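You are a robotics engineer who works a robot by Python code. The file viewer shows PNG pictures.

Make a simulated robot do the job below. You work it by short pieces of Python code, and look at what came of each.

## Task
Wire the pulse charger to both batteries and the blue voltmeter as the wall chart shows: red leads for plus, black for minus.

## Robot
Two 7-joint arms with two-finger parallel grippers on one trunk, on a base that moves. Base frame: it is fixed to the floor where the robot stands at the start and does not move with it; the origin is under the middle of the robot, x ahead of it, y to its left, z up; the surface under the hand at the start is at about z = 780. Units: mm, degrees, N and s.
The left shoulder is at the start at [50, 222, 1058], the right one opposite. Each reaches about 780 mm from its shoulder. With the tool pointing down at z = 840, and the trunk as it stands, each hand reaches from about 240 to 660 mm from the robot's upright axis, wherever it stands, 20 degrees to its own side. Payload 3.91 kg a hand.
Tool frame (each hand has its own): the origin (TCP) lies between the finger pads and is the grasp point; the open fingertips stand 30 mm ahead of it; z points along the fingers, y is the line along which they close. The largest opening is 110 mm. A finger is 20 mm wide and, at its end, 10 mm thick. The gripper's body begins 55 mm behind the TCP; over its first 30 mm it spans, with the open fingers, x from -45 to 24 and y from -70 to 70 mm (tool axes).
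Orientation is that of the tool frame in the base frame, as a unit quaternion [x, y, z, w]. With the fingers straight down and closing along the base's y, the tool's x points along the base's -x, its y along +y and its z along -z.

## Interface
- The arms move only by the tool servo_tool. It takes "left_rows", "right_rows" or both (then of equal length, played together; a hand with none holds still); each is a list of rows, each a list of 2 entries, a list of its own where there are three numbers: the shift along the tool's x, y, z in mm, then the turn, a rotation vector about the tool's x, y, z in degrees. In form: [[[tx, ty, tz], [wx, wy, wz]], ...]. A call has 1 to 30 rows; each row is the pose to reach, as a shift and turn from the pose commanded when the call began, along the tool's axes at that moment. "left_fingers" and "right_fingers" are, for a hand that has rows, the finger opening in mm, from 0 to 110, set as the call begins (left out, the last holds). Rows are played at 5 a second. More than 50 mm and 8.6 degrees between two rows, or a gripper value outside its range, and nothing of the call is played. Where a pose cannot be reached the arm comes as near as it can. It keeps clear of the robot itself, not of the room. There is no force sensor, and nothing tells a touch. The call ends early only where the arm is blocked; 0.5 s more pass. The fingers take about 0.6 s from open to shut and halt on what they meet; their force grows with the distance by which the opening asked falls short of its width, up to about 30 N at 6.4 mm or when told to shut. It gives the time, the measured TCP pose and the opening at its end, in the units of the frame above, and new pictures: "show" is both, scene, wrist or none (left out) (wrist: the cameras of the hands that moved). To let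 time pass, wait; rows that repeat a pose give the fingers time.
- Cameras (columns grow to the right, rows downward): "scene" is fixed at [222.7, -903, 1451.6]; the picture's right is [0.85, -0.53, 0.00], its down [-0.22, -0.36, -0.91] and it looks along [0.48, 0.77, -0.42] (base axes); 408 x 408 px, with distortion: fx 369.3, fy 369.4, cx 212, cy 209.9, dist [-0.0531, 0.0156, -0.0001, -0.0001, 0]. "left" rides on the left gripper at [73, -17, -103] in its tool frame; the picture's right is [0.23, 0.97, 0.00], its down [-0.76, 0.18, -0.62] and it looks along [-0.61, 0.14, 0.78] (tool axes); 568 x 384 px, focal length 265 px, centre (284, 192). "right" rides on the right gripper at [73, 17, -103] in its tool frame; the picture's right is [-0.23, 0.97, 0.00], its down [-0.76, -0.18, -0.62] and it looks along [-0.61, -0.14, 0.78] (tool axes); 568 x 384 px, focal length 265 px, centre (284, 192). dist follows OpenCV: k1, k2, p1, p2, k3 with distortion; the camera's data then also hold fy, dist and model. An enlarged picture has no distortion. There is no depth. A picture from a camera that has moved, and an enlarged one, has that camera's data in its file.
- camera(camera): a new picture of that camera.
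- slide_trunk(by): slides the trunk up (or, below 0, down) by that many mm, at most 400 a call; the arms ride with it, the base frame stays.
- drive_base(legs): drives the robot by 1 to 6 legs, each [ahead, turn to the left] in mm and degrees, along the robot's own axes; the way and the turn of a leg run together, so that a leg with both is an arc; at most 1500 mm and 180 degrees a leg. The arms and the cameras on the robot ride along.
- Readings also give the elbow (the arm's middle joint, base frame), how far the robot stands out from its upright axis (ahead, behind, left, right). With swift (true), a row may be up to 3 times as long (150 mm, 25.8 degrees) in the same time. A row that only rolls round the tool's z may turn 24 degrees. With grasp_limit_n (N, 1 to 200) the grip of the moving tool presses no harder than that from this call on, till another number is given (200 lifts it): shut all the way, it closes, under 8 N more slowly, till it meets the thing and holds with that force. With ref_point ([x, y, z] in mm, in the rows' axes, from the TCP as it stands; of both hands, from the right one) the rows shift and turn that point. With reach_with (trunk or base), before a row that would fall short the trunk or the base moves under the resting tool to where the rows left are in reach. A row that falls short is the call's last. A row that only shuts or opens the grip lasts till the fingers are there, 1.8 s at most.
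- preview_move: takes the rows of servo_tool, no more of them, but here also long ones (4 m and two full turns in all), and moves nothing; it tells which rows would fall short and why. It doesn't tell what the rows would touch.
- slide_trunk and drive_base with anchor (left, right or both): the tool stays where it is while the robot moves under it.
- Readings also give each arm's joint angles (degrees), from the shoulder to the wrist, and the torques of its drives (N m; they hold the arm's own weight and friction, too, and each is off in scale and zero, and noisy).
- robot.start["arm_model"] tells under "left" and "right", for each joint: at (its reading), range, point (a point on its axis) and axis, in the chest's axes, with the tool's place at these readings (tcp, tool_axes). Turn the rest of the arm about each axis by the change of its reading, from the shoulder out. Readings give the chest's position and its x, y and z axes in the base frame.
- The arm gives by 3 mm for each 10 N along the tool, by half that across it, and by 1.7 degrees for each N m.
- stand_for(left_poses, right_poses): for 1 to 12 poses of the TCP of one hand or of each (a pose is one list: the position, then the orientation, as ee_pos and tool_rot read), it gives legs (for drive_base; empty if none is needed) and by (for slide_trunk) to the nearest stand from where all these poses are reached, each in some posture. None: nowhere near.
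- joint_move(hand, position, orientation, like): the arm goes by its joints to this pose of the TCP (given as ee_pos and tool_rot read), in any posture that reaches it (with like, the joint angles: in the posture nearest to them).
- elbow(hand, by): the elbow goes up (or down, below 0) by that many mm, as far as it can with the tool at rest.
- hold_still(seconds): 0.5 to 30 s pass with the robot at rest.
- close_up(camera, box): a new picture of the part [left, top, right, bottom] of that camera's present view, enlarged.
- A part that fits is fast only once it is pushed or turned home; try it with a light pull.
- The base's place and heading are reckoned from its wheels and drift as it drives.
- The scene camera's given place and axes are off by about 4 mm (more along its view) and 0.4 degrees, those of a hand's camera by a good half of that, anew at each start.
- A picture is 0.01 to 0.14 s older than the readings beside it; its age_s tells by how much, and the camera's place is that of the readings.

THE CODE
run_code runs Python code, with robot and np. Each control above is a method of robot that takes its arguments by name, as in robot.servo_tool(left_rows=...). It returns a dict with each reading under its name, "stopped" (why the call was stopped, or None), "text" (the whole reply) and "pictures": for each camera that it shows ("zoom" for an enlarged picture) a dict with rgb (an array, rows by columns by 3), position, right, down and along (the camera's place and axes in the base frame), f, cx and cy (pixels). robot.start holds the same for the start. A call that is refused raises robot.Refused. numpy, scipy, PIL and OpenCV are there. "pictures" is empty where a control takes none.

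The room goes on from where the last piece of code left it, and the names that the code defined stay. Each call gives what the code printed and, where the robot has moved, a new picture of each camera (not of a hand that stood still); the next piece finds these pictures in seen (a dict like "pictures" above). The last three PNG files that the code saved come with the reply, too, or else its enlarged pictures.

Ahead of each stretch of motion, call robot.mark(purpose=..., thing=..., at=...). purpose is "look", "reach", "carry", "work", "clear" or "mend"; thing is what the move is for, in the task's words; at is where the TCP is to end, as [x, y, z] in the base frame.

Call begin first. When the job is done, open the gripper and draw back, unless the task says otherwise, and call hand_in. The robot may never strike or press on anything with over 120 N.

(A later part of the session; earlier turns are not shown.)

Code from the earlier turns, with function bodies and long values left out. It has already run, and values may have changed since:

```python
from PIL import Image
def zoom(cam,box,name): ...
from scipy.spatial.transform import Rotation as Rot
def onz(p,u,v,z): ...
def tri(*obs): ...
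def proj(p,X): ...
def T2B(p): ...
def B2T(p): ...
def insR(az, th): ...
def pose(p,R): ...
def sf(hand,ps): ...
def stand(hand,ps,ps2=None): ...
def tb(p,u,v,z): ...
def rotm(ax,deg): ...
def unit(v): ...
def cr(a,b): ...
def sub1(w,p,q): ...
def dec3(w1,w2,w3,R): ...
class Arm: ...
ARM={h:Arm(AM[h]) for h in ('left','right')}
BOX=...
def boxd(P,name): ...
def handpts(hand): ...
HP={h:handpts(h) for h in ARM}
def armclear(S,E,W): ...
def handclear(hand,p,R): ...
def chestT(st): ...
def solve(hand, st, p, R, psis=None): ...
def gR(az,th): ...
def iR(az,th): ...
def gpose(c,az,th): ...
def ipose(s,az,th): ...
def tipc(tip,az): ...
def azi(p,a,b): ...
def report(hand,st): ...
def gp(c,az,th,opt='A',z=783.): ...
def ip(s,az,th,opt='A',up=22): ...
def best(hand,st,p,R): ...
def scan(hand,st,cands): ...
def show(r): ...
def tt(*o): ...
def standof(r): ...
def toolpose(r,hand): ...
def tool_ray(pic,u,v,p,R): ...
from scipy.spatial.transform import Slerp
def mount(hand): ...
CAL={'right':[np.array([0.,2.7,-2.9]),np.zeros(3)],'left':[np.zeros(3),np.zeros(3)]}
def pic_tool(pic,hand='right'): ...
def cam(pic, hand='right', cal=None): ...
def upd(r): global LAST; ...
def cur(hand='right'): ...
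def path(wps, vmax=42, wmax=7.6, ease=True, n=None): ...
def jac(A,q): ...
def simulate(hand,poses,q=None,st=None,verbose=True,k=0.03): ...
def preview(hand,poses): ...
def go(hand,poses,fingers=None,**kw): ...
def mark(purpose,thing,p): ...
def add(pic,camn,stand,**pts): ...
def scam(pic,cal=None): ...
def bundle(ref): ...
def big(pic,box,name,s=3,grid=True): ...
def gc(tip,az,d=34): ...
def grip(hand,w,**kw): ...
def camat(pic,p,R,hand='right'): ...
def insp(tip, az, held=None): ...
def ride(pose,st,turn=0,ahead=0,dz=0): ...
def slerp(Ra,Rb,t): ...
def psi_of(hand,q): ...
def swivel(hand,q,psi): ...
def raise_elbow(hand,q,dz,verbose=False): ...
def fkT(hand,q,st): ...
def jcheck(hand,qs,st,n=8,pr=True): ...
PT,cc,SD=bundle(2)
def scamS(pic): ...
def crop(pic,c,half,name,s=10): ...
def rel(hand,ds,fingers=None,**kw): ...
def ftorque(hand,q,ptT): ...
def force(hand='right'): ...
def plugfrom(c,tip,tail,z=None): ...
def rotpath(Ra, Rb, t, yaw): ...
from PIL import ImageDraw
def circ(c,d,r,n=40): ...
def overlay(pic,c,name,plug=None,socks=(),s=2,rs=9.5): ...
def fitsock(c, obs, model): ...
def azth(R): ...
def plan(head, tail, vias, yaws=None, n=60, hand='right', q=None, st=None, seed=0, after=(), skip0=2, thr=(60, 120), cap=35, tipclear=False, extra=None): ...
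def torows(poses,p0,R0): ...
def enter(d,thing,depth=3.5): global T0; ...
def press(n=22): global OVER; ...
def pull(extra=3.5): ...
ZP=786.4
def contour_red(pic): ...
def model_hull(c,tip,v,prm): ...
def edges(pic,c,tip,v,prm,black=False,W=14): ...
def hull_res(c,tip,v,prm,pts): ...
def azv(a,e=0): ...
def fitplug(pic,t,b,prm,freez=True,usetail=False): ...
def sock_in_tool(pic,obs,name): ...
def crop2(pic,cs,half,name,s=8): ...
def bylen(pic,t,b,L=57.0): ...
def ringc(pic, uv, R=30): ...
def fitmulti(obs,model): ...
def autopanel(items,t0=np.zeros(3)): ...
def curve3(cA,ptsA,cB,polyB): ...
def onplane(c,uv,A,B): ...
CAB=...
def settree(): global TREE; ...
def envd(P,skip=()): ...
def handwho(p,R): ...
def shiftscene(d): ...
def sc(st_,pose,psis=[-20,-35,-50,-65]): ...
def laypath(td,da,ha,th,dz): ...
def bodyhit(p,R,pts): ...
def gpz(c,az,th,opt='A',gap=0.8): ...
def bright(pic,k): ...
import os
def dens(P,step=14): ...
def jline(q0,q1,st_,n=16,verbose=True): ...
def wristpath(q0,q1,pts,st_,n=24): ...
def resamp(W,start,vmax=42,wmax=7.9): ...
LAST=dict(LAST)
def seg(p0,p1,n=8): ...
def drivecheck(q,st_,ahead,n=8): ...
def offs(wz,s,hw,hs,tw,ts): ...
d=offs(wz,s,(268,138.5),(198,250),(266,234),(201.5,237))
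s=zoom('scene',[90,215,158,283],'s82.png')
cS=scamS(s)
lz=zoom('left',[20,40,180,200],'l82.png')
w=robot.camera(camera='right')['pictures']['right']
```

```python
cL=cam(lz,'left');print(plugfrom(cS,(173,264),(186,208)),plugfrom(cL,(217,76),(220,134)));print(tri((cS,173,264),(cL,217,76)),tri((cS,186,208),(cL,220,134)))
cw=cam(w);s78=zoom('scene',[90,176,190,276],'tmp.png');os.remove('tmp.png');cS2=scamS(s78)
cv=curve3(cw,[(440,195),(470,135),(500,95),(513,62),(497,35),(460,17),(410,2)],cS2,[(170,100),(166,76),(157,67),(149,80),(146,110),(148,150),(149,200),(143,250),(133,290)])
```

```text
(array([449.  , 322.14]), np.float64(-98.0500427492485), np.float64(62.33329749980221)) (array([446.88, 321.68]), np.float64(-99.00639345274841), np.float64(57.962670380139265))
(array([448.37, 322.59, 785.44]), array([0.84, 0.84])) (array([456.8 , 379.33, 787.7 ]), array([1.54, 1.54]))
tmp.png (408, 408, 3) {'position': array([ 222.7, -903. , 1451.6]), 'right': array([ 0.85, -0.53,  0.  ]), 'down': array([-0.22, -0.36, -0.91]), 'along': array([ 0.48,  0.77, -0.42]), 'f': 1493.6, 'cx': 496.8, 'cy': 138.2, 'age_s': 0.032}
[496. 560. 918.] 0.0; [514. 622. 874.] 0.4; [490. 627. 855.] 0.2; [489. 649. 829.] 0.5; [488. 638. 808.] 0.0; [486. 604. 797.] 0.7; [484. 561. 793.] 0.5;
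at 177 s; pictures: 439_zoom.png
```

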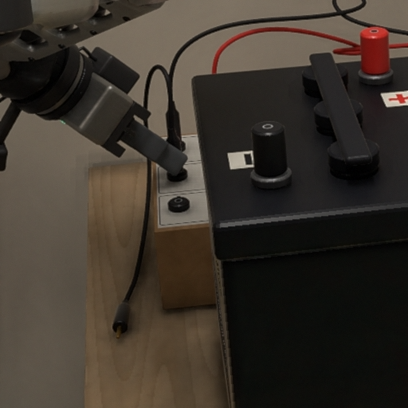

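```python
print(np.c_[HP['right'][0],HP['right'][1]].round().tolist())
BOX['chg']=([483,363,775],[598,570,861],0);BOX['oM']=([500,392,860],[520,412,868.5],0);BOX['oP']=([540,391,860],[560,411,868.5],0)
CAB['4']=dens([[512,464,870],[512,464,935],[508,480,985],[502,520,990],[495,570,930],[490,625,860],[488,640,815],[485,590,790],[478,500,784],[470,440,784]]);settree()
st=standof(LAST);c2=gc([448,322],-98.7,31)
def groll(pose,az,rho,piv):
    p,R=pose;Q=rotm([np.cos(np.radians(az)),np.sin(np.radians(az)),0],rho);return piv+Q@(p-piv),Q@R
for opt in 'AB':
  for az in (-98,-85):
    for th in (65,75,85):
        row=[]
        for rho in (0,6,10):
            g=groll(gpz(c2,az,th,opt,gap=1),az,rho,np.array([*c2,786.]));row.append(handwho(*g)[0])
        print(opt,az,th,row,g[0].round(),[(b,sc((171,b,90,st[3]),g,psis=[-20,-35,-50,-65,-80])) for b in (-85,0,100)])
```

```text
[[-45.0, -70.0, -55.0, 0.0], [-45.0, -70.0, -85.0, 0.0], [-45.0, -70.0, -110.0, 0.0], [-45.0, -35.0, -55.0, 0.0], [-45.0, -35.0, -85.0, 0.0], [-45.0, -35.0, -110.0, 0.0], [-45.0, 0.0, -55.0, 0.0], [-45.0, 0.0, -85.0, 0.0], [-45.0, 0.0, -110.0, 0.0], [-45.0, 35.0, -55.0, 0.0], [-45.0, 35.0, -85.0, 0.0], [-45.0, 35.0, -110.0, 0.0], [-45.0, 70.0, -55.0, 0.0], [-45.0, 70.0, -85.0, 0.0], [-45.0, 70.0, -110.0, 0.0], [24.0, -70.0, -55.0, 0.0], [24.0, -70.0, -85.0, 0.0], [24.0, -70.0, -110.0, 0.0], [24.0, -35.0, -55.0, 0.0], [24.0, -35.0, -85.0, 0.0], [24.0, -35.0, -110.0, 0.0], [24.0, 0.0, -55.0, 0.0], [24.0, 0.0, -85.0, 0.0], [24.0, 0.0, -110.0, 0.0], [24.0, 35.0, -55.0, 0.0], [24.0, 35.0, -85.0, 0.0], [24.0, 35.0, -110.0, 0.0], [24.0, 70.0, -55.0, 0.0], [24.0, 70.0, -85.0, 0.0], [24.0, 70.0, -110.0, 0.0], [0.0, 0.0, -125.0, 48.0], [0.0, 0.0, -160.0, 48.0], [0.0, 0.0, -190.0, 48.0], [75.0, 17.0, -112.0, 30.0], [-12.0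, -22.0, -25.0, 0.0], [12.0, -22.0, -25.0, 0.0], [-12.0, 22.0, -25.0, 0.0], [12.0, 22.0, -25.0, 0.0]]
A -98 65 [(-18, 'chg', 0), (-11, 'chg', 0), (-7, 'chg', 0)] [449. 357. 812.] [(-85, (35, -50, 55)), (0, (27, -65, 83)), (100, (27, -65, 106))]
A -98 75 [(-7, 'chg', 0), (-4, 'chg', 3), (-3, 'oM', 0)] [448. 354. 812.] [(-85, (36, -50, 70)), (0, (22, -65, 93)), (100, (29, -65, 114))]
A -98 85 [(1, 'chg', 0), (1, 'oM', 0), (5, 'oM', 0)] [448. 353. 811.] [(-85, (24, -65, 81)), (0, (18, -65, 102)), (100, (17, -65, 121))]
A -85 65 [(-18, 'chg', 0), (-11, 'chg', 0), (-7, 'chg', 0)] [448. 356. 812.] [(-85, (33, -65, 58)), (0, (31, -65, 85)), (100, (41, -65, 108))]
A -85 75 [(-7, 'chg', 0), (0, 'chg', 0), (4, 'chg', 0)] [448. 353. 812.] [(-85, (29, -65, 73)), (0, (26, -65, 96)), (100, (31, -65, 116))]
A -85 85 [(-2, 'oM', 0), (1, 'oM', 0), (5, 'oM', 0)] [448. 352. 811.] [(-85, (26, -65, 83)), (0, (19, -65, 104)), (100, (16, -65, 122))]
B -98 65 [(-9, 'chg', 24), (-7, 'chg', 33), (-4, 'chg', 33)] [449. 357. 812.] [(-85, (35, -50, 55)), (0, (27, -65, 83)), (100, (27, -65, 106))]
B -98 75 [(-3, 'cab', 0), (2, 'chg', 24), (5, 'chg', 24)] [448. 354. 812.] [(-85, (36, -50, 70)), (0, (22, -65, 93)), (100, (29, -65, 114))]
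B -98 85 [(3, 'chg', 24), (6, 'chg', 24), (10, 'chg', 24)] [448. 353. 811.] [(-85, (24, -65, 81)), (0, (18, -65, 102)), (100, (17, -65, 121))]
B -85 65 [(-9, 'chg', 27), (-2, 'chg', 27), (-3, 'oM', 27)] [448. 356. 812.] [(-85, (33, -65, 58)), (0, (31, -65, 85)), (100, (41, -65, 108))]
B -85 75 [(-2, 'chg', 27), (-2, 'oM', 27), (2, 'oM', 27)] [448. 353. 812.] [(-85, (29, -65, 73)), (0, (26, -65, 96)), (100, (31, -65, 116))]
B -85 85 [(2, 'big', 12), (6, 'oM', 27), (9, 'oM', 27)] [448. 352. 811.] [(-85, (26, -65, 83)), (0, (19, -65, 104)), (100, (16, -65, 122))]
at 177 s; pictures: none, as the robot has not moved
```

```python
t_,M_=mount('right')
for uv in [(88,256),(466,194),(50,315),(516,250),(55,322),(513,259),(0,375),(567,305)]:
    v=M_@np.array([(uv[0]-284)/265,(uv[1]-192)/265,1]);print(uv,[ (t_+v*(x-t_[0])/v[0]).round(1) for x in (24,20)],(t_+v*(-55-t_[2])/v[2]).round(1))
s=zoom('scene',[75,170,143,238],'s83.png');cS=scamS(s);p,R=cur()
im=Image.fromarray(bright(s,1.6)['rgb'] if isinstance(bright(s,1.6),dict) else s['rgb']).resize((1020,1020),Image.BICUBIC);d_=ImageDraw.Draw(im)
def box3(lo,hi,col):
    import itertools
    V=np.array(list(itertools.product(*zip(lo,hi))))
    for i,a in enumerate(V):
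        for b in V[i+1:]:
            if (a!=b).sum()==1: d_.line([tuple((proj(cS,p+R@a)+.5)*2.5),tuple((proj(cS,p+R@b)+.5)*2.5)],fill=col)
box3([-45,-70,-85],[24,70,-55],'cyan');box3([-10,-16,-55],[10,16,30],'yellow');im.save('s83.png')
```

```text
(88, 256) [array([ 24. , -54.1, -53.4]), array([ 20. , -59.9, -49.3])] [ 25.6 -51.8 -55. ]
(466, 194) [array([ 24. ,  50.5, -53.5]), array([ 20. ,  53.3, -49.4])] [ 25.5  49.5 -55. ]
(50, 315) [array([ 24. , -52.8, -71.3]), array([ 20. , -58.5, -68.7])] [ -1.1 -88.6 -55. ]
(516, 250) [array([ 24. ,  50.9, -70.5]), array([ 20. ,  53.7, -67.8])] [  0.7  67.  -55. ]
(55, 322) [array([ 24. , -49.8, -73.3]), array([ 20. , -55.3, -70.9])] [ -6.1 -90.9 -55. ]
(513, 259) [array([ 24. ,  49.3, -72.3]), array([ 20. ,  51.9, -69.8])] [ -3.6  67.4 -55. ]
(0, 375) [array([ 24. , -55. , -83.7]), array([ 20. , -60.9, -82.1])] [ -48.6 -161.6  -55. ]
(567, 305) [array([ 24. ,  51.3, -81.5]), array([ 20. ,  54.2, -79.7])] [-36.2  93.6 -55. ]
s83.png (408, 408, 3) {'position': array([ 222.7, -903. , 1451.6]), 'right': array([ 0.85, -0.53,  0.  ]), 'down': array([-0.22, -0.36, -0.91]), 'along': array([ 0.48,  0.77, -0.42]), 'f': 2187.5, 'cx': 817.4, 'cy': 239.1, 'age_s': 0.032}
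at 177 s; pictures: s83.png
```

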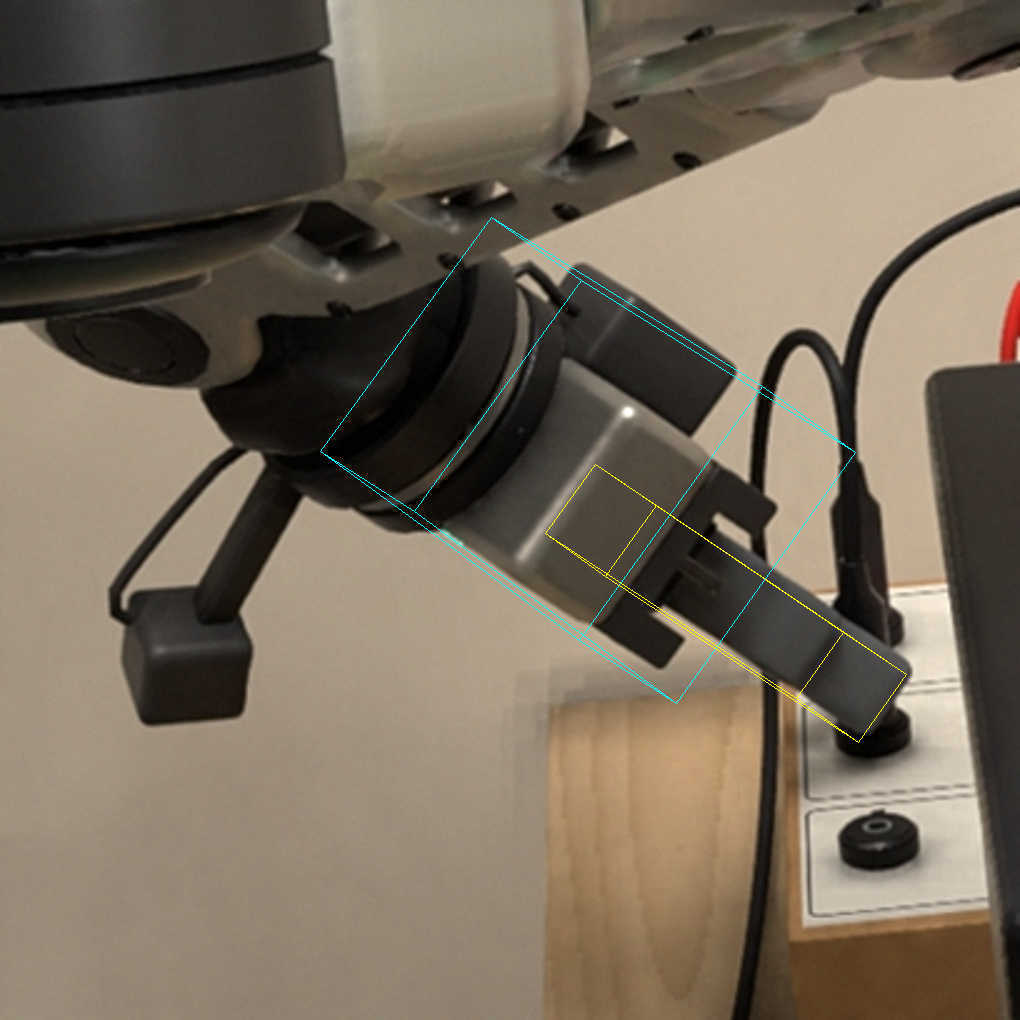

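```python
pts=[[x,y,z,0] for x in (-24,24) for y in (-56,-28,0,28,56) for z in (-54,-80,-105)]+[[-46,y,z,0] for y in (-32,0,32) for z in (-72,-95,-118)]+[[0,0,-125,45],[0,0,-160,45],[0,0,-190,48],[75,17,-112,26],[50,10,-130,15]]+[[x,y,z,0] for x in (-11,11) for y in (-30,30) for z in (-40,-15)]
HP0=HP['right'];pts=np.array(pts,float);HP['right']=(pts[:,:3],pts[:,3])
for opt in 'AB':
  for az in (-98,-88):
    for th in (75,82,88):
        row=[]
        for rho in (0,5,8):
            g=groll(gpz(c2,az,th,opt,gap=1),az,rho,np.array([*c2,786.]));row.append(handwho(*g)[0])
        print(opt,az,th,row,g[0].round(),g[1][:,2].round(2))
for opt,sg in (('A',1),('B',-1)):
    th=np.radians(82);Hh=dict(tip=np.array([sg*30.5,0,29.]),dir=np.array([sg*np.sin(th),0,np.cos(th)]))
    for az in (60,80,100,120,140):
        pz=insp(PT['DRVm']+[0,0,-15],az,Hh)
        print(opt,az,handwho(*pz),[(b,sc((171,b,90,st[3]),pz,psis=[-20,-35,-50,-65,-80])) for b in (-200,-85,0,100,200)])
```

```text
A -98 75 [(-3, 'chg', 0), (2, 'chg', 45), (4, 'chg', 45)] [449. 354. 812.] [ 0.1  -0.28 -0.96]
A -98 82 [(-2, 'chg', 44), (3, 'chg', 45), (5, 'chg', 45)] [449. 353. 812.] [ 0.12 -0.16 -0.98]
A -98 88 [(2, 'chg', 44), (4, 'chg', 45), (5, 'chg', 45)] [449. 353. 811.] [ 0.13 -0.05 -0.99]
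A -88 75 [(-3, 'chg', 0), (0, 'oM', 0), (3, 'oM', 0)] [449. 353. 812.] [ 0.14 -0.25 -0.96]
A -88 82 [(1, 'chg', 45), (4, 'chg', 45), (7, 'chg', 45)] [449. 353. 812.] [ 0.14 -0.13 -0.98]
A -88 88 [(1, 'chg', 45), (4, 'chg', 45), (7, 'chg', 45)] [449. 352. 811.] [ 0.14 -0.03 -0.99]
B -98 75 [(-3, 'chg', 27), (2, 'chg', 51), (4, 'chg', 51)] [449. 354. 812.] [ 0.1  -0.28 -0.96]
B -98 82 [(-2, 'chg', 50), (3, 'chg', 51), (5, 'chg', 51)] [449. 353. 812.] [ 0.12 -0.16 -0.98]
B -98 88 [(2, 'chg', 50), (4, 'chg', 51), (5, 'chg', 51)] [449. 353. 811.] [ 0.13 -0.05 -0.99]
B -88 75 [(-3, 'chg', 27), (0, 'oM', 27), (3, 'oM', 27)] [449. 353. 812.] [ 0.14 -0.25 -0.96]
B -88 82 [(1, 'chg', 51), (4, 'chg', 51), (7, 'chg', 51)] [449. 353. 812.] [ 0.14 -0.13 -0.98]
B -88 88 [(1, 'chg', 51), (4, 'chg', 51), (7, 'chg', 51)] [449. 352. 811.] [ 0.14 -0.03 -0.99]
A 60 [(-20, 'big', 41), (-18, 'lid', 41)] [(-200, (-39, -50, 60)), (-85, (-35, -35, 81)), (0, (-34, -20, 89)), (100, None), (200, None)]
A 80 [(35, 'drv', 49), (36, 'dposts', 49)] [(-200, (-4, -50, 42)), (-85, (9, -35, 65)), (0, (4, -50, 73)), (100, (-24, -80, 74)), (200, (-26, -65, 68))]
A 100 [(28, 'dposts', 49), (33, 'drv', 49)] [(-200, None), (-85, (24, -20, 32)), (0, (37, -20, 45)), (100, (37, -20, 47)), (200, (25, -20, 38))]
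A 120 [(25, 'dposts', 49), (25, 'drv', 15)] [(-200, None), (-85, None), (0, None), (100, None), (200, None)]
A 140 [(21, 'drv', 42), (26, 'dposts', 49)] [(-200, None), (-85, None), (0, None), (100, None), (200, None)]
B 60 [(-20, 'big', 41), (-18, 'lid', 41)] [(-200, (-39, -50, 60)), (-85, (-35, -35, 81)), (0, (-34, -20, 89)), (100, None), (200, None)]
B 80 [(35, 'drv', 47), (36, 'dposts', 47)] [(-200, (-4, -50, 42)), (-85, (9, -35, 65)), (0, (4, -50, 73)), (100, (-24, -80, 74)), (200, (-26, -65, 68))]
B 100 [(28, 'dposts', 47), (33, 'drv', 47)] [(-200, None), (-85, (24, -20, 32)), (0, (37, -20, 45)), (100, (37, -20, 47)), (200, (25, -20, 38))]
B 120 [(22, 'drv', 36), (25, 'dposts', 47)] [(-200, None), (-85, None), (0, None), (100, None), (200, None)]
B 140 [(6, 'drv', 36), (26, 'dposts', 47)] [(-200, None), (-85, None), (0, None), (100, None), (200, None)]
at 177 s; pictures: none, as the robot has not moved
```

```python
s=zoom('scene',[90,215,158,283],'s82.png');cS=scamS(s)
print(onz(cS,241,222,780),onz(cS,315,213,780),onz(cS,227,106,860),onz(cL,192,139,780),onz(cL,184,111,780),tri((cS,227,106),(cL,137,138)))
c2=gc([448,322],-98.7,30)
for opt,sg in (('A',1),('B',-1)):
    g=groll(gpz(c2,-93,85,opt,gap=1.8),-93,5,np.array([*c2,786.]))
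    for b in (-85,0,50):
        print('pick',opt,b,[(int(x[1]),x[2].round().tolist(),round(x[4])) for x in solve('right',(171,b,90,st[3]),*g,psis=[-35,-60]) if x[2][0]<135 and x[3]>3])
    th=np.radians(85);Hh=dict(tip=np.array([sg*30,0,27.]),dir=np.array([sg*np.sin(th),0,np.cos(th)]))
    for az in (90,100):
        pz=insp(PT['DRVm']+[0,0,-15],az,Hh)
        for b in (-85,0,50):
            print('  ins',opt,az,b,[(int(x[1]),x[2].round().tolist(),round(x[4])) for x in solve('right',(171,b,90,st[3]),*pz,psis=[-15,-35]) if x[2][0]<150 and x[3]>3])
print(LAST['right_joint angles'])
```

```text
s82.png (408, 408, 3) {'position': array([ 222.7, -903. , 1451.6]), 'right': array([ 0.85, -0.53,  0.  ]), 'down': array([-0.22, -0.36, -0.91]), 'along': array([ 0.48,  0.77, -0.42]), 'f': 2187.5, 'cx': 728.2, 'cy': -29.5, 'age_s': 0.032}
[488.58 370.48 780.  ] [531.93 370.18 780.  ] [487.8 366.4 860. ] [488.44 393.68 780.  ] [489.34 365.95 780.  ] (array([486.04, 365.65, 858.05]), array([2.72, 2.72]))
pick A -85 [(-60, [83.0, 40.0, -126.0, 82.0, 90.0, -56.0, 47.0], 21), (-60, [83.0, 40.0, -126.0, 82.0, -90.0, 56.0, -133.0], 21)]
pick A 0 [(-60, [85.0, 49.0, -131.0, 103.0, 76.0, -54.0, 63.0], 17), (-60, [85.0, 49.0, -131.0, 103.0, -104.0, 54.0, -117.0], 17)]
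pick A 50 [(-60, [85.0, 54.0, -134.0, 113.0, 67.0, -54.0, 71.0], 17), (-60, [85.0, 54.0, -134.0, 113.0, -113.0, 54.0, -109.0], 17)]
  ins A 90 -85 [(-15, [55.0, 74.0, -133.0, 49.0, -90.0, -69.0, -149.0], 17), (-15, [55.0, 74.0, -133.0, 49.0, 90.0, 69.0, 31.0], 17), (-35, [24.0, 77.0, -85.0, 49.0, -108.0, -61.0, -148.0], 14), (-35, [24.0, 77.0, -85.0, 49.0, 72.0, 61.0, 32.0], 14)]
  ins A 90 0 [(-15, [15.0, 84.0, -93.0, 58.0, -98.0, -74.0, -153.0], 26), (-15, [15.0, 84.0, -93.0, 58.0, 82.0, 74.0, 27.0], 26), (-35, [-38.0, 78.0, -23.0, 58.0, -116.0, -65.0, -150.0], 20), (-35, [-38.0, 78.0, -23.0, 58.0, 64.0, 65.0, 30.0], 20)]
  ins A 90 50 [(-15, [-43.0, 83.0, -34.0, 60.0, -103.0, -77.0, -153.0], 27), (-15, [-43.0, 83.0, -34.0, 60.0, 77.0, 77.0, 27.0], 27), (-35, [-58.0, 73.0, -2.0, 60.0, -122.0, -68.0, -149.0], 19), (-35, [-58.0, 73.0, -2.0, 60.0, 58.0, 68.0, 31.0], 19)]
  ins A 100 -85 [(-15, [38.0, 67.0, -116.0, 26.0, -103.0, -77.0, -133.0], 8), (-15, [38.0, 67.0, -116.0, 26.0, 77.0, 77.0, 47.0], 8), (-35, [27.0, 68.0, -87.0, 26.0, -123.0, -73.0, -131.0], 5), (-35, [27.0, 68.0, -87.0, 26.0, 57.0, 73.0, 49.0], 5)]
  ins A 100 0 [(-15, [15.0, 77.0, -92.0, 41.0, -108.0, -82.0, -141.0], 29), (-15, [15.0, 77.0, -92.0, 41.0, 72.0, 82.0, 39.0], 29), (-35, [-12.0, 75.0, -47.0, 41.0, -128.0, -76.0, -138.0], 25), (-35, [-12.0, 75.0, -47.0, 41.0, 52.0, 76.0, 42.0], 25)]
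  ins A 100 50 [(-15, [-15.0, 79.0, -62.0, 43.0, -113.0, -85.0, -143.0], 31), (-15, [-15.0, 79.0, -62.0, 43.0, 67.0, 85.0, 37.0], 31), (-35, [-35.0, 73.0, -24.0, 43.0, -132.0, -79.0, -139.0], 26), (-35, [-35.0, 73.0, -24.0, 43.0, 48.0, 79.0, 41.0], 26)]
pick B -85 [(-60, [83.0, 40.0, -126.0, 82.0, 90.0, -56.0, -133.0], 21), (-60, [83.0, 40.0, -126.0, 82.0, -90.0, 56.0, 47.0], 21)]
pick B 0 [(-60, [85.0, 49.0, -131.0, 103.0, 76.0, -54.0, -117.0], 17), (-60, [85.0, 49.0, -131.0, 103.0, -104.0, 54.0, 63.0], 17)]
pick B 50 [(-60, [85.0, 54.0, -134.0, 113.0, 67.0, -54.0, -109.0], 17), (-60, [85.0, 54.0, -134.0, 113.0, -113.0, 54.0, 71.0], 17)]
  ins B 90 -85 [(-15, [55.0, 74.0, -133.0, 49.0, -90.0, -69.0, 31.0], 17), (-15, [55.0, 74.0, -133.0, 49.0, 90.0, 69.0, -149.0], 17), (-35, [24.0, 77.0, -85.0, 49.0, -108.0, -61.0, 32.0], 14), (-35, [24.0, 77.0, -85.0, 49.0, 72.0, 61.0, -148.0], 14)]
  ins B 90 0 [(-15, [15.0, 84.0, -93.0, 58.0, -98.0, -74.0, 27.0], 26), (-15, [15.0, 84.0, -93.0, 58.0, 82.0, 74.0, -153.0], 26), (-35, [-38.0, 78.0, -23.0, 58.0, -116.0, -65.0, 30.0], 20), (-35, [-38.0, 78.0, -23.0, 58.0, 64.0, 65.0, -150.0], 20)]
  ins B 90 50 [(-15, [-43.0, 83.0, -34.0, 60.0, -103.0, -77.0, 27.0], 27), (-15, [-43.0, 83.0, -34.0, 60.0, 77.0, 77.0, -153.0], 27), (-35, [-58.0, 73.0, -2.0, 60.0, -122.0, -68.0, 31.0], 19), (-35, [-58.0, 73.0, -2.0, 60.0, 58.0, 68.0, -149.0], 19)]
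  ins B 100 -85 [(-15, [38.0, 67.0, -116.0, 26.0, -103.0, -77.0, 47.0], 8), (-15, [38.0, 67.0, -116.0, 26.0, 77.0, 77.0, -133.0], 8), (-35, [27.0, 68.0, -87.0, 26.0, -123.0, -73.0, 49.0], 5), (-35, [27.0, 68.0, -87.0, 26.0, 57.0, 73.0, -131.0], 5)]
  ins B 100 0 [(-15, [15.0, 77.0, -92.0, 41.0, -108.0, -82.0, 39.0], 29), (-15, [15.0, 77.0, -92.0, 41.0, 72.0, 82.0, -141.0], 29), (-35, [-12.0, 75.0, -47.0, 41.0, -128.0, -76.0, 42.0], 25), (-35, [-12.0, 75.0, -47.0, 41.0, 52.0, 76.0, -138.0], 25)]
  ins B 100 50 [(-15, [-15.0, 79.0, -62.0, 43.0, -113.0, -85.0, 37.0], 31), (-15, [-15.0, 79.0, -62.0, 43.0, 67.0, 85.0, -143.0], 31), (-35, [-35.0, 73.0, -24.0, 43.0, -132.0, -79.0, 41.0], 26), (-35, [-35.0, 73.0, -24.0, 43.0, 48.0, 79.0, -139.0], 26)]
[76.7, 33.9, -107.4, 78.2, 43.4, -85.2, 123.6]
at 177 s; pictures: s82.png
```

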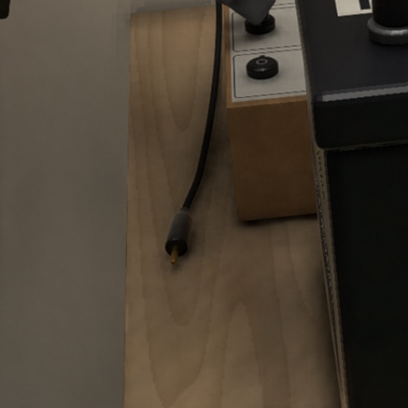

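```python
BOX['chg']=([485,365,775],[598,570,861],0)
c2=gc([447.5,323],-98.7,30)
g=groll(gpz(c2,-94,85,'A',gap=1.8),-94,5,np.array([*c2,786.]));pre=(g[0]-g[1][:,2]*42,g[1]);print(g[0],handwho(*g))
p,R=cur();Rm=Slerp([0,1],Rot.from_matrix([R,pre[1]]))
PP=path([(p,R),(p-R[:,2]*24+[0,0,2],R),(np.array([450,420,935.]),Rm(0.35).as_matrix()),(np.array([440,368,900.]),Rm(0.85).as_matrix()),pre])
o=simulate('right',PP+path([pre,g]));print(preview('right',PP))
```

```text
[449.74 352.76 812.26] [(6, 'chg', 45), (14, 'oM', 0)]
0 [474. 448. 917.] [  78.   34. -106.   82.   44.  -89.  125.] err 0 0 arm 77 hand 48 lim 26 [ 546.  212. 1173.]
1 [464. 440. 926.] [  80.   36. -105.   87.   47.  -89.  119.] err 0 0 arm 81 hand 58 lim 26 [ 556.  208. 1181.]
2 [457. 433. 931.] [  81.   38. -104.   90.   50.  -87.  113.] err 0 0 arm 85 hand 65 lim 28 [ 565.  203. 1187.]
3 [452. 425. 934.] [  81.   40. -104.   92.   53.  -86.  106.] err 0 0 arm 88 hand 70 lim 29 [ 573.  197. 1191.]
4 [449. 417. 935.] [  82.   42. -103.   94.   57.  -84.   99.] err 0 0 arm 90 hand 69 lim 31 [ 581.  191. 1194.]
5 [446. 407. 932.] [  82.   44. -102.   95.   61.  -82.   92.] err 0 0 arm 90 hand 63 lim 33 [ 588.  186. 1195.]
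6 [444. 397. 927.] [  82.   46. -102.   96.   64.  -81.   85.] err 0 0 arm 89 hand 56 lim 34 [ 594.  180. 1195.]
7 [442. 386. 920.] [  81.   47. -102.   96.   68.  -79.   78.] err 0 0 arm 87 hand 50 lim 36 [ 598.  176. 1192.]
8 [440. 376. 910.] [  80.   48. -101.   95.   71.  -78.   70.] err 0 0 arm 81 hand 44 lim 37 [ 601.  172. 1189.]
9 [440. 367. 898.] [  78.   48. -101.   94.   75.  -77.   62.] err 0 0 arm 71 hand 41 lim 38 [ 602.  170. 1184.]
10 [444. 360. 870.] [  75.   47. -101.   89.   78.  -74.   52.] err 0 0 arm 48 hand 29 lim 41 [ 599.  170. 1171.]
11 [446. 357. 854.] [  73.   46. -101.   86.   79.  -73.   47.] err 0 0 arm 34 hand 13 lim 42 [ 596.  171. 1164.]
12 [448. 355. 833.] [  71.   45. -102.   84.   78.  -71.   47.] err 0 0 arm 19 hand 7 lim 44 [ 592.  171. 1153.]
13 [450. 353. 812.] [  68.   44. -102.   81.   77.  -68.   46.] err 0 0 arm 5 hand 6 lim 45 [ 587.  171. 1143.]
every row is in reach
at 177 s; pictures: scene
```

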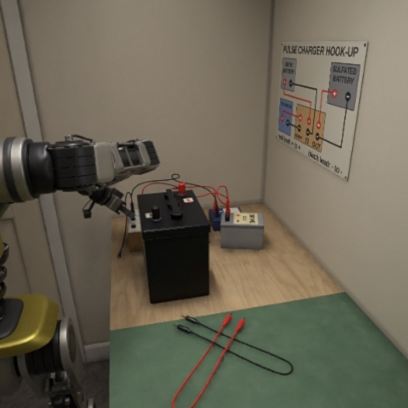

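```python
mark('clear','black plug in IN minus',PP[1][0]);r=grip('right',24)
mark('reach','second plug of the black lead',g[0]);r=go('right',PP)
q2=raise_elbow('right',LAST['right_joint angles'],35);print(q2);o=simulate('right',path([pre,g]),q=q2[0])
r=upd(robot.elbow(hand='right',by=35));print(r['stopped'],r['right_joint angles'],B2T(r['right_elbow']),cur()[0])
wz=zoom('right',[200,60,380,180],'w84.png');c=cam(wz);overlay(wz,c,'w84.png',(np.array([447.5,323,ZP]),np.array([np.cos(np.radians(-98.7)),np.sin(np.radians(-98.7)),0])))
```

```text
open 24.2 [487.96 455.66 900.5 ] None
t 180.9 stop None at [446.1 357.9 853.6] err [-0.3  1.2 -0.3] 0.4 open 24.2 q [75.8, 45.8, -104.8, 86.3, 80.9, -71.9, 48.1] elb [ 596.  174. 1168.] chest z 1227.9
(array([  86.71,   42.42, -121.8 ,   86.3 ,   89.74,  -63.14,   48.88]), np.float64(35.48277924493536), np.float64(-65.08629758663444))
0 [448. 355. 833.] [  83.   42. -121.   84.   88.  -61.   48.] err 0 0 arm 29 hand 7 lim 26 [ 581.  191. 1190.]
1 [450. 353. 812.] [  80.   41. -120.   82.   87.  -60.   47.] err 0 0 arm 16 hand 6 lim 27 [ 577.  191. 1176.]
None [85.4, 43.2, -119.5, 86.5, 88.3, -64.4, 49.1] [ 584.88  187.4  1198.7 ] [446.21 358.02 853.6 ]
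w84.png (384, 568, 3) {'position': array([488.7, 145. , 961.3]), 'right': array([-0.8 ,  0.59, -0.11]), 'down': array([0.44, 0.7 , 0.57]), 'along': array([ 0.42,  0.41, -0.81]), 'f': 837.5, 'cx': 265.1, 'cy': 419.2, 'age_s': 0.024}
at 182 s; pictures: scene, right, w84.png
```

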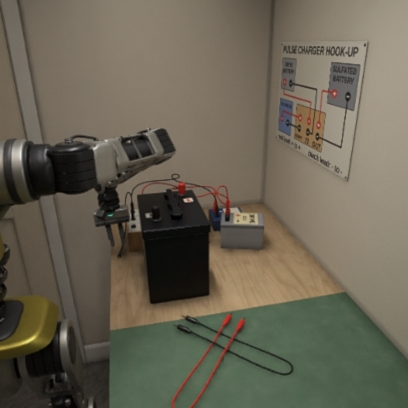

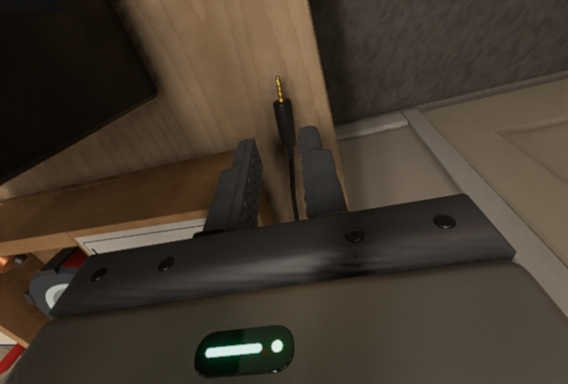

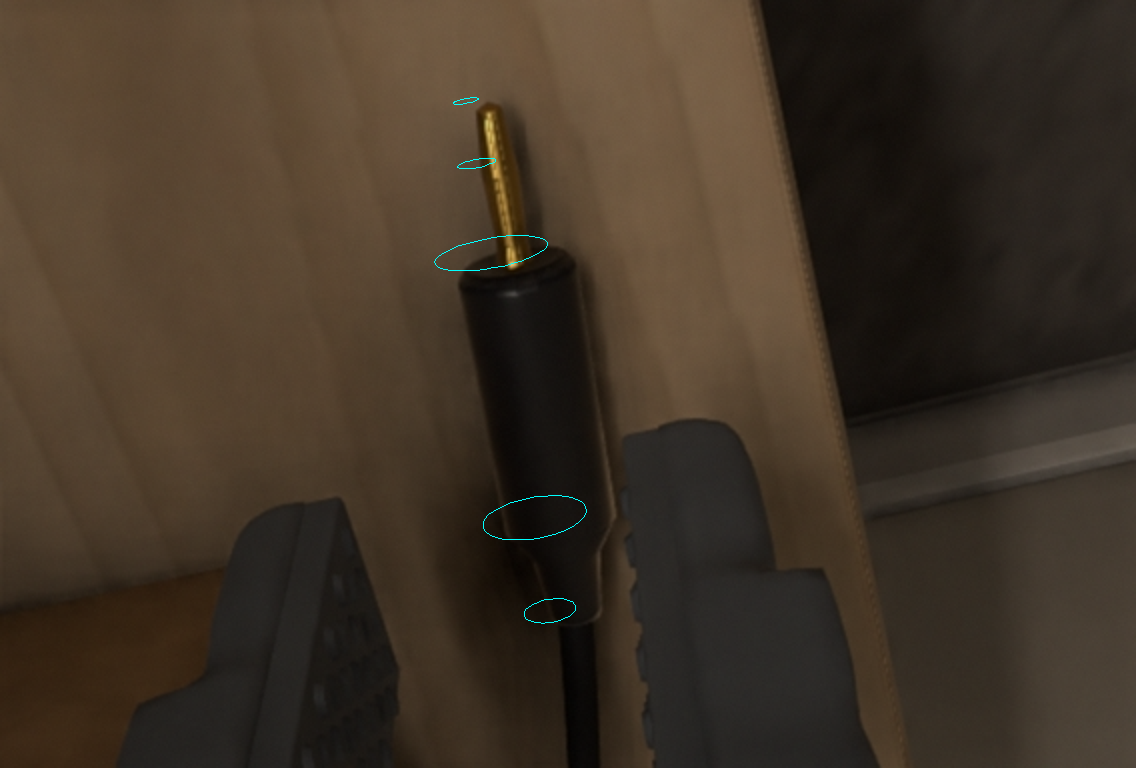

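```python
tp,az_,L=plugfrom(c,(244.5,53.5),(288,307));print(tp,az_,L,bylen(wz,(244.5,53.5),(288,307)),pic_tool(wz)[0],cur()[0])
c2=gc(tp,az_,30);g=groll(gpz(c2,-95,85,'A',gap=1.8),-95,5,np.array([*c2,786.]));print(g[0],handwho(*g))
mark('reach','second plug of the black lead',g[0])
r=go('right',path([cur(),(g[0]-g[1][:,2]*16,g[1]),g],vmax=20))
wz=zoom('right',[200,90,380,210],'w85.png');s=zoom('scene',[90,205,158,273],'s85.png')
```

```text
[445.39 324.3 ] -97.83719242871138 56.917808237423735 (array([445.44, 324.34, 786.14]), array([453.21, 380.8 , 786.14]), np.float64(68.33828028834819), array([28.17,  4.66, 70.88]), array([-28.55,   1.28,  66.31])) [446.33 358.53 854.48] [446.21 358.02 853.6 ]
[447.19 354.16 812.26] [(8, 'chg', 0), (14, 'oM', 0)]
t 183.0 stop None at [447.4 351.  813.3] err [ 0.2 -3.2  1. ] 0.5 open 24.2 q [79.5, 41.4, -119.3, 82.1, 86.6, -60.0, 48.7] elb [ 577.  191. 1176.] chest z 1227.1
w85.png (384, 568, 3) {'position': array([488.7, 139. , 919.4]), 'right': array([-0.79,  0.6 , -0.1 ]), 'down': array([0.45, 0.69, 0.57]), 'along': array([ 0.41,  0.41, -0.82]), 'f': 837.5, 'cx': 265.1, 'cy': 324.5, 'age_s': 0.036}
s85.png (408, 408, 3) {'position': array([ 222.7, -903. , 1451.6]), 'right': array([ 0.85, -0.53,  0.  ]), 'down': array([-0.22, -0.36, -0.91]), 'along': array([ 0.48,  0.77, -0.42]), 'f': 2190.2, 'cx': 728.6, 'cy': 30.1, 'age_s': 0.054}
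at 183 s; pictures: scene, right, w85.png, s85.png
```

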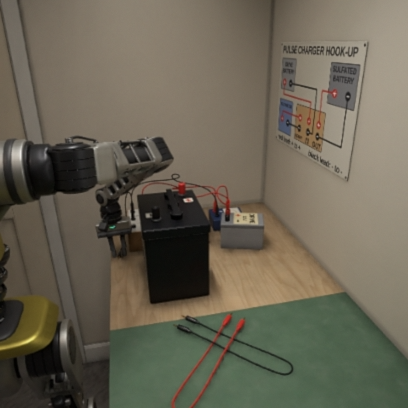

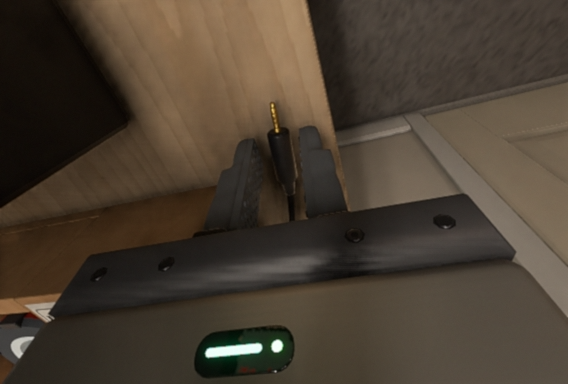

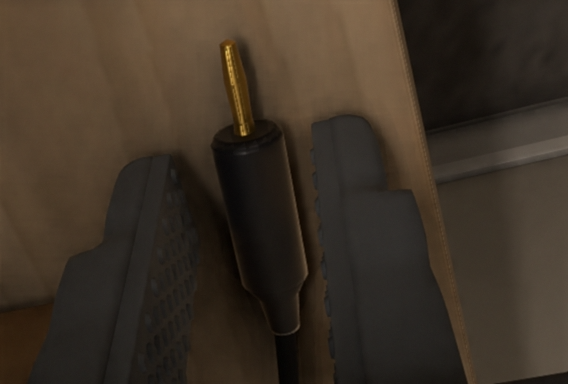

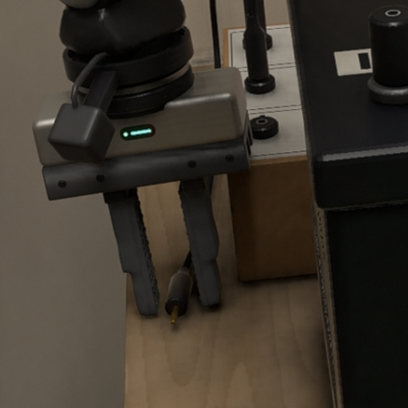

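```python
print(bylen(wz,(227,44),(286,327)),pic_tool(wz)[0])
```

```text
(array([445.68, 324.09, 784.65]), array([453.02, 380.61, 784.65]), np.float64(27.750708485090854), array([26.35,  1.95, 30.03]), array([-30.41,  -0.53,  25.41])) [447.76 352.81 812.4 ]
at 183 s; pictures: none, as the robot has not moved
```

```python
r=rel('right',[[0.2,3,-0.3]]);r=grip('right',0)
wz=zoom('right',[228,70,324,134],'w86.png');c=cam(wz);p,R=pic_tool(wz)
```

```text
t 183.6 stop None moved [-0.2  5.5 -0.2] at [447.1 356.5 813.1] open 24.2 tq [9.11, 2.33, 5.07, -0.1, 0.01, -0.14, 0.08]
open 11.4 [447.27 356.8  812.9 ] None
w86.png (384, 568, 3) {'position': array([490.7, 142.8, 919.6]), 'right': array([-0.79,  0.6 , -0.1 ]), 'down': array([0.45, 0.69, 0.57]), 'along': array([ 0.41,  0.4 , -0.82]), 'f': 1570.2, 'cx': 331.3, 'cy': 724.5, 'age_s': 0.021}
at 184 s; pictures: scene, right, w86.png
```

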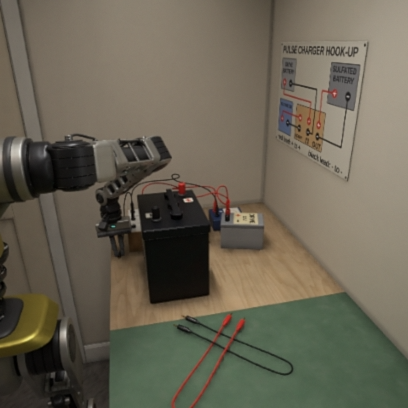

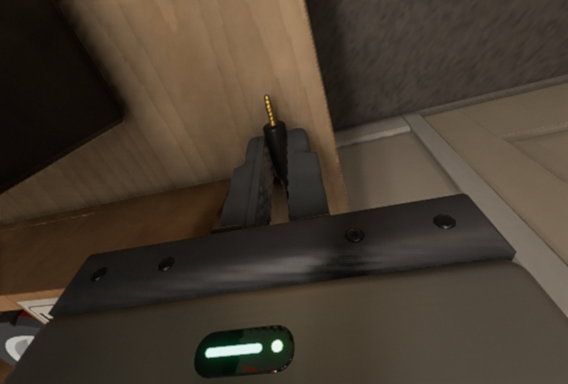

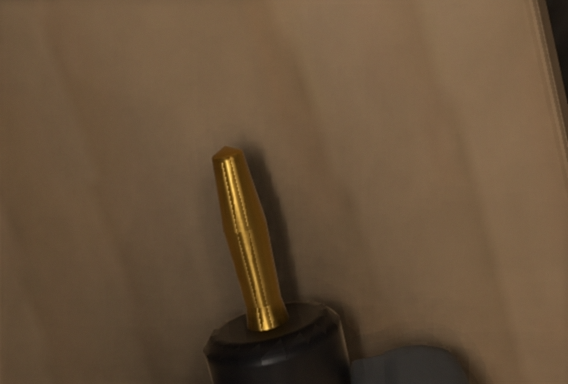

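```python
v=R.T@(onz(c,228,152,785)-c['position']);o_=R.T@(c['position']-p);tipT=o_+v*(29.8-o_[2])/v[2]
HELD=dict(tip=tipT,dir=unit(np.array([0.997,0,0.081])));print(HELD)
CAB['4']=dens([[512,464,870],[512,464,935],[508,480,985]]);settree()
st=standof(LAST);DM=PT['DRVm']+[-2,1,0];RES={}
lift=(cur()[0]+[-6,2,75],cur()[1]);print(azth(lift[1]))
for D,az in ((0,88),(0,94),(100,95),(100,102)):
    H=insp(DM+[0,0,9],az);P3=insp(DM+[4,-22,45],az);print('D',D,'az',az,azth(H[1]))
    if D==0:
        RES[D,az]=plan([cur(),lift],[P3,H],[([440,300,1000],[520,420,1130]),([560,300,1120],[700,400,1220]),([760,260,1030],[850,340,1150])],n=50,yaws=[az-180+95],thr=(85,180),after=[(H[0]-[0,0,25],H[1])],tipclear=True,skip0=3)
    else:
        o=simulate('right',path([cur(),lift]),verbose=0);l2,st2=ride(lift,st,ahead=D);print(drivecheck(o[-1][0],st,D))
        RES[D,az]=plan([l2],[P3,H],[([440,340,1000],[520,450,1130]),([560,300,1120],[700,420,1220]),([760,260,1030],[850,340,1150])],n=50,yaws=[az-180+95],thr=(85,180),after=[(H[0]-[0,0,25],H[1])],tipclear=True,q=o[-1][0],st=st2)
```

```text
{'tip': array([30.95,  0.34, 29.8 ]), 'dir': array([1.  , 0.  , 0.08])}
(np.float64(265.2033759109635), np.float64(84.78699728186312))
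D 0 az 88 (np.float64(268.0), np.float64(175.355278394866))
40 {'N': 20, 'yaw': 3, 'arm': 13, 'hand': 4, 'tip': 46, 'lim': 17, 'err': np.float64(0.0), 'psi': -29, 'q': [37.0, 78.0, -103.0, 52.0, 81.0, 62.0, 28.0]}
36 {'N': 28, 'yaw': 3, 'arm': 12, 'hand': 13, 'tip': 63, 'lim': 18, 'err': np.float64(0.0), 'psi': -34, 'q': [29.0, 78.0, -91.0, 52.0, 77.0, 60.0, 29.0]}
-319 {'N': 32, 'yaw': 3, 'arm': -11, 'hand': 21, 'tip': 39, 'lim': 0, 'err': np.float64(10.6), 'psi': -128, 'q': [170.0, 137.0, -147.0, 52.0, 139.0, -47.0, -105.0]}
[([447.0, 357.0, 813.0], [265.0, 85.0]), ([441.0, 359.0, 888.0], [265.0, 85.0]), ([466.0, 371.0, 1044.0], [266.0, 114.0]), ([592.0, 362.0, 1128.0], [267.0, 151.0]), ([782.0, 330.0, 1037.0], [268.0, 162.0]), ([833.0, 283.0, 981.0], [268.0, 175.0]), ([829.0, 305.0, 945.0], [268.0, 175.0])]
D 0 az 94 (np.float64(-86.0), np.float64(175.355278394866))
37 {'N': 32, 'yaw': 9, 'arm': 10, 'hand': 21, 'tip': 39, 'lim': 14, 'err': np.float64(0.0), 'psi': -49, 'q': [9.0, 72.0, -57.0, 42.0, 51.0, 61.0, 42.0]}
37 {'N': 28, 'yaw': 9, 'arm': 13, 'hand': 12, 'tip': 63, 'lim': 19, 'err': np.float64(0.0), 'psi': -37, 'q': [24.0, 74.0, -83.0, 42.0, 64.0, 64.0, 39.0]}
-1441 {'N': 22, 'yaw': 9, 'arm': -2, 'hand': 27, 'tip': 42, 'lim': 0, 'err': np.float64(49.0), 'psi': -124, 'q': [170.0, 133.0, -147.0, 43.0, 138.0, -58.0, -106.0]}
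[([447.0, 357.0, 813.0], [265.0, 85.0]), ([441.0, 359.0, 888.0], [265.0, 85.0]), ([492.0, 374.0, 1050.0], [267.0, 102.0]), ([656.0, 365.0, 1189.0], [269.0, 178.0]), ([825.0, 302.0, 1067.0], [-90.0, 125.0]), ([835.0, 283.0, 981.0], [-86.0, 175.0]), ([831.0, 305.0, 945.0], [-86.0, 175.0])]
D 100 az 95 (np.float64(-85.0), np.float64(175.355278394866))
[65. 12.]
54 {'N': 26, 'yaw': 10, 'arm': 28, 'hand': 13, 'tip': 35, 'lim': 6, 'err': np.float64(0.0), 'psi': 1, 'q': [45.0, 79.0, -137.0, 51.0, 90.0, 86.0, 31.0]}
25 {'N': 21, 'yaw': 10, 'arm': -32, 'hand': 48, 'tip': 42, 'lim': 6, 'err': np.float64(0.0), 'psi': -134, 'q': [163.0, 141.0, -128.0, 51.0, 129.0, -69.0, -102.0]}
22 {'N': 22, 'yaw': 10, 'arm': -32, 'hand': 60, 'tip': 39, 'lim': 6, 'err': np.float64(0.0), 'psi': -134, 'q': [163.0, 141.0, -127.0, 51.0, 128.0, -69.0, -102.0]}
[([442.0, 459.0, 888.0], [265.0, 85.0]), ([519.0, 433.0, 1055.0], [269.0, 144.0]), ([631.0, 390.0, 1211.0], [-89.0, 176.0]), ([823.0, 284.0, 1122.0], [-88.0, 152.0]), ([836.0, 283.0, 981.0], [-85.0, 175.0]), ([832.0, 305.0, 945.0], [-85.0, 175.0])]
D 100 az 102 (np.float64(-78.0), np.float64(175.355278394866))
[65. 12.]
54 {'N': 26, 'yaw': 17, 'arm': 28, 'hand': 12, 'tip': 35, 'lim': 7, 'err': np.float64(0.0), 'psi': 3, 'q': [32.0, 75.0, -125.0, 37.0, 86.0, 91.0, 40.0]}
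-6 {'N': 21, 'yaw': 17, 'arm': -49, 'hand': 48, 'tip': 43, 'lim': 2, 'err': np.float64(0.0), 'psi': -133, 'q': [168.0, 134.0, -132.0, 37.0, 129.0, -80.0, -107.0]}
-8 {'N': 22, 'yaw': 17, 'arm': -48, 'hand': 40, 'tip': 68, 'lim': 1, 'err': np.float64(0.0), 'psi': -130, 'q': [167.0, 133.0, -134.0, 37.0, 132.0, -79.0, -108.0]}
[([442.0, 459.0, 888.0], [265.0, 85.0]), ([519.0, 433.0, 1055.0], [-89.0, 144.0]), ([631.0, 390.0, 1211.0], [-85.0, 176.0]), ([823.0, 284.0, 1122.0], [-84.0, 152.0]), ([839.0, 283.0, 981.0], [-78.0, 175.0]), ([835.0, 305.0, 945.0], [-78.0, 175.0])]
at 184 s; pictures: none, as the robot has not moved
```

```python
def fkT(q,st_):
    c,C=chestT(st_);pc,Rc,J,P=jac(ARM['right'],np.array(q,float));return c+C@pc,C@Rc
def jsearch(q0,q1,st_,head,tail,amp,n=80,seed=0,extra=None,qsim=None,after=(),skip=2,cap=35,base=None,show=4,warp=0.5):
    rng=np.random.default_rng(seed);res=[];best=base
    for i in range(n):
        if best is not None and i%3: x=best+rng.normal(0,0.25,14)
        else: x=rng.uniform(-1,1,14)
        bump=x[:7]*amp;k=np.exp(x[7:]*warp)
        W=[fkT(q0+(q1-q0)*u**k+bump*np.sin(np.pi*u),st_) for u in np.linspace(0,1,13)[1:-1]]
        tp=np.array([p+R@HELD['tip'] for p,R in W])
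        if min(handclear('right',*w) for w in W)<-15: continue
        wps=list(head)+W+list(tail)
        if max(np.degrees(Rot.from_matrix(a[1]@b[1].T).magnitude()) for a,b in zip(wps,wps[1:]))>90: continue
        PP=resamp(wps[1:],wps[0]);o=simulate('right',PP+list(after),q=qsim,st=st_,verbose=0);N=len(PP)
        ac=min(y[3] for y in o[skip:]);hc=min(y[4] for y in o[skip:N-1]);lim=min(y[5] for y in o);err=max(max(y[1],y[2]) for y in o);tc=envd(tp).min()
        s_=min(ac,cap)+min(hc,cap)+min(tc,cap)+2*min(lim,8)-N*1.2-min(err*30,300)+(extra(PP,o) if extra else 0)
        res.append((s_,PP,x,o,dict(N=N,arm=round(ac),hand=round(hc),tip=round(tc),lim=round(lim),err=round(err,1),psi=round(psi_of('right',o[-1][0])),q=o[-1][0].round().tolist())))
        best=max(res,key=lambda y:y[0])[2]
    res.sort(key=lambda y:-y[0])
    for y in res[:show]: print(round(y[0]),y[4])
    return res
lift=(cur()[0]+[-8,2,85],cur()[1]);LP=[(cur()[0]+[-1,0,20],cur()[1]),(cur()[0]+[-4,1,50],cur()[1]),lift]
ql=simulate('right',LP,verbose=0)[-1][0]
az=97;D=90;st2=ride(cur(),st,ahead=D)[1]
H=insp(DM+[0,0,9],az);P3=insp(DM+[10,25,115],az);P3c=(P3[0]-[0,D,0],P3[1])
sol=[x for x in solve('right',st,*P3c,psis=[-10,-20,-30]) if x[2][5]>0 and x[2][0]<130]
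for x in sol: print(x[1],x[2].round(),x[3:])
print(ql.round())
import time;t0=time.time()
res=jsearch(ql,sol[0][2],st,[cur()]+LP,[P3c],np.array([50,25,40,30,25,20,20]),n=400,skip=3,extra=lambda PP,o:-0.3*max(0,310-min(p[1] for p,R in PP if 560<p[0]<760) if any(560<p[0]<760 for p,R in PP) else 0));print(time.time()-t0)
```

```text
-30 [ 26. 101. -87.  67.  64.  68.  41.] (np.float64(45.534355229376445), np.float64(114.39982289560808), np.float64(92.12644036567985))
-20 [ -0. 103. -70.  67.  73.  73.  39.] (np.float64(42.17212365976593), np.float64(114.66167172090846), np.float64(92.12644036567985))
-10 [-21. 105. -58.  67.  82.  78.  37.] (np.float64(36.663960568870266), np.float64(114.41124984040485), np.float64(92.12644036567985))
[  88.   46. -114.   90.   89.  -71.   50.]
86 {'N': 29, 'arm': 83, 'hand': 36, 'tip': 93, 'lim': 29, 'err': np.float64(0.0), 'psi': -38, 'q': [48.0, 102.0, -103.0, 67.0, 56.0, 63.0, 43.0]}
85 {'N': 30, 'arm': 85, 'hand': 39, 'tip': 95, 'lim': 29, 'err': np.float64(0.0), 'psi': -41, 'q': [54.0, 102.0, -106.0, 67.0, 54.0, 62.0, 44.0]}
85 {'N': 30, 'arm': 89, 'hand': 35, 'tip': 106, 'lim': 29, 'err': np.float64(0.0), 'psi': -48, 'q': [70.0, 104.0, -116.0, 67.0, 47.0, 59.0, 47.0]}
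85 {'N': 30, 'arm': 89, 'hand': 36, 'tip': 97, 'lim': 29, 'err': np.float64(0.0), 'psi': -49, 'q': [74.0, 104.0, -118.0, 67.0, 45.0, 59.0, 48.0]}
74.0787718296051
at 184 s; pictures: none, as the robot has not moved
```

```python
PP=res[0][1];o=simulate('right',PP,verbose=2);print(preview('right',PP))
qe=o[-1][0];print(drivecheck(qe,st,D))
P4=insp(DM+[3,-6,40],az);DP=path([P3,P4,H,(H[0]-[0,0,25],H[1])]);o=simulate('right',DP,q=qe,st=st2)
for dz in (15,30):
    q2=raise_elbow('right',qe,dz);print(q2);o=simulate('right',DP,q=q2[0],st=st2,verbose=10)
```

```text
0 [446. 357. 837.] [  82.   42. -118.   83.   88.  -63.   48.] err 0 0 arm 32 hand 9 lim 29 [ 581.  188. 1188.]
2 [436. 361. 908.] [  89.   48. -114.   93.   88.  -69.   51.] err 0 0 arm 78 hand 34 lim 33 [ 603.  172. 1218.]
4 [422. 394. 933.] [  88.   53. -109.   97.   85.  -58.   51.] err 0 0 arm 87 hand 42 lim 38 [ 620.  153. 1218.]
6 [410. 439. 952.] [  85.   55. -104.   94.   83.  -45.   49.] err 0 0 arm 83 hand 46 lim 43 [ 625.  146. 1209.]
8 [414. 470. 991.] [  83.   59. -100.   95.   79.  -33.   49.] err 0 0 arm 85 hand 38 lim 47 [ 637.  130. 1207.]
10 [ 440.  492. 1052.] [ 83.  65. -95.  97.  78. -21.  47.] err 0 0 arm 92 hand 60 lim 47 [ 654.  103. 1211.]
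12 [ 477.  495. 1118.] [ 82.  72. -91. 100.  70. -10.  51.] err 0 0 arm 93 hand 82 lim 44 [ 670.   69. 1215.]
14 [ 521.  489. 1184.] [ 76.  78. -81. 100.  64.  -0.  52.] err 0 0 arm 98 hand 103 lim 44 [ 680.   39. 1215.]
16 [ 568.  460. 1246.] [ 69.  86. -71. 101.  65.  11.  45.] err 0 0 arm 110 hand 110 lim 43 [ 688.    1. 1222.]
18 [ 619.  415. 1292.] [ 69.  94. -71. 100.  60.  26.  44.] err 0 0 arm 120 hand 113 lim 44 [ 690.  -41. 1238.]
20 [ 681.  376. 1265.] [ 65. 100. -76.  94.  55.  41.  45.] err 0 0 arm 109 hand 72 lim 47 [ 688.  -69. 1249.]
22 [ 731.  353. 1205.] [ 61. 102. -83.  87.  54.  49.  45.] err 0 0 arm 111 hand 46 lim 45 [ 687.  -76. 1253.]
24 [ 775.  322. 1144.] [ 56. 102. -90.  80.  54.  55.  44.] err 0 0 arm 105 hand 59 lim 45 [ 687.  -76. 1255.]
26 [ 816.  279. 1087.] [ 52. 102. -97.  73.  55.  60.  44.] err 0 0 arm 106 hand 84 lim 45 [ 687.  -76. 1255.]
28 [ 843.  240. 1051.] [  48.  102. -103.   67.   56.   63.   43.] err 0 0 arm 114 hand 92 lim 44 [ 687.  -75. 1255.]
every row is in reach
[110.  82.]
0 [ 841.  316. 1033.] [  47.  101. -107.   67.   60.   67.   40.] err 0 0 arm 99 hand 86 lim 40 [ 689.   19. 1250.]
1 [ 838.  302. 1002.] [  45.   96. -113.   64.   67.   73.   36.] err 0 0 arm 81 hand 84 lim 34 [ 690.   33. 1235.]
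2 [835. 300. 969.] [  42.   90. -117.   59.   73.   78.   34.] err 0 0 arm 62 hand 65 lim 30 [ 690.   53. 1212.]
3 [833. 305. 936.] [  37.   83. -119.   52.   80.   81.   33.] err 0 0 arm 40 hand 36 lim 28 [ 686.   75. 1181.]
4 [833. 305. 920.] [  33.   79. -118.   47.   83.   83.   34.] err 0 0 arm 28 hand 29 lim 29 [ 682.   82. 1163.]
(array([ 16.42, 101.65, -81.13,  67.49,  67.54,  69.3 ,  39.98]), np.float64(15.189565241806218), np.float64(-26.62147296512862))
0 [ 841.  316. 1033.] [ 16. 100. -84.  67.  70.  72.  38.] err 0 0 arm 102 hand 86 lim 43 [ 689.   43. 1262.]
4 [833. 305. 920.] [ 12.  80. -89.  47.  74.  79.  35.] err 0 0 arm 28 hand 29 lim 36 [ 682.   65. 1161.]
(array([-62.41, 116.49, -47.48,  67.49, 109.57,  96.79,  39.28]), np.float64(18.674182988670974), np.float64(23.18438756281288))
0 [ 841.  316. 1033.] [-61. 112. -44.  67. 104.  95.  36.] err 0 0 arm 100 hand 86 lim 5 [ 675.  141. 1266.]
4 [833. 305. 920.] [-31.  71. -14.  47.  39.  67.  43.] err 0 0 arm 16 hand 29 lim 35 [ 672.   13. 1132.]
at 184 s; pictures: scene
```

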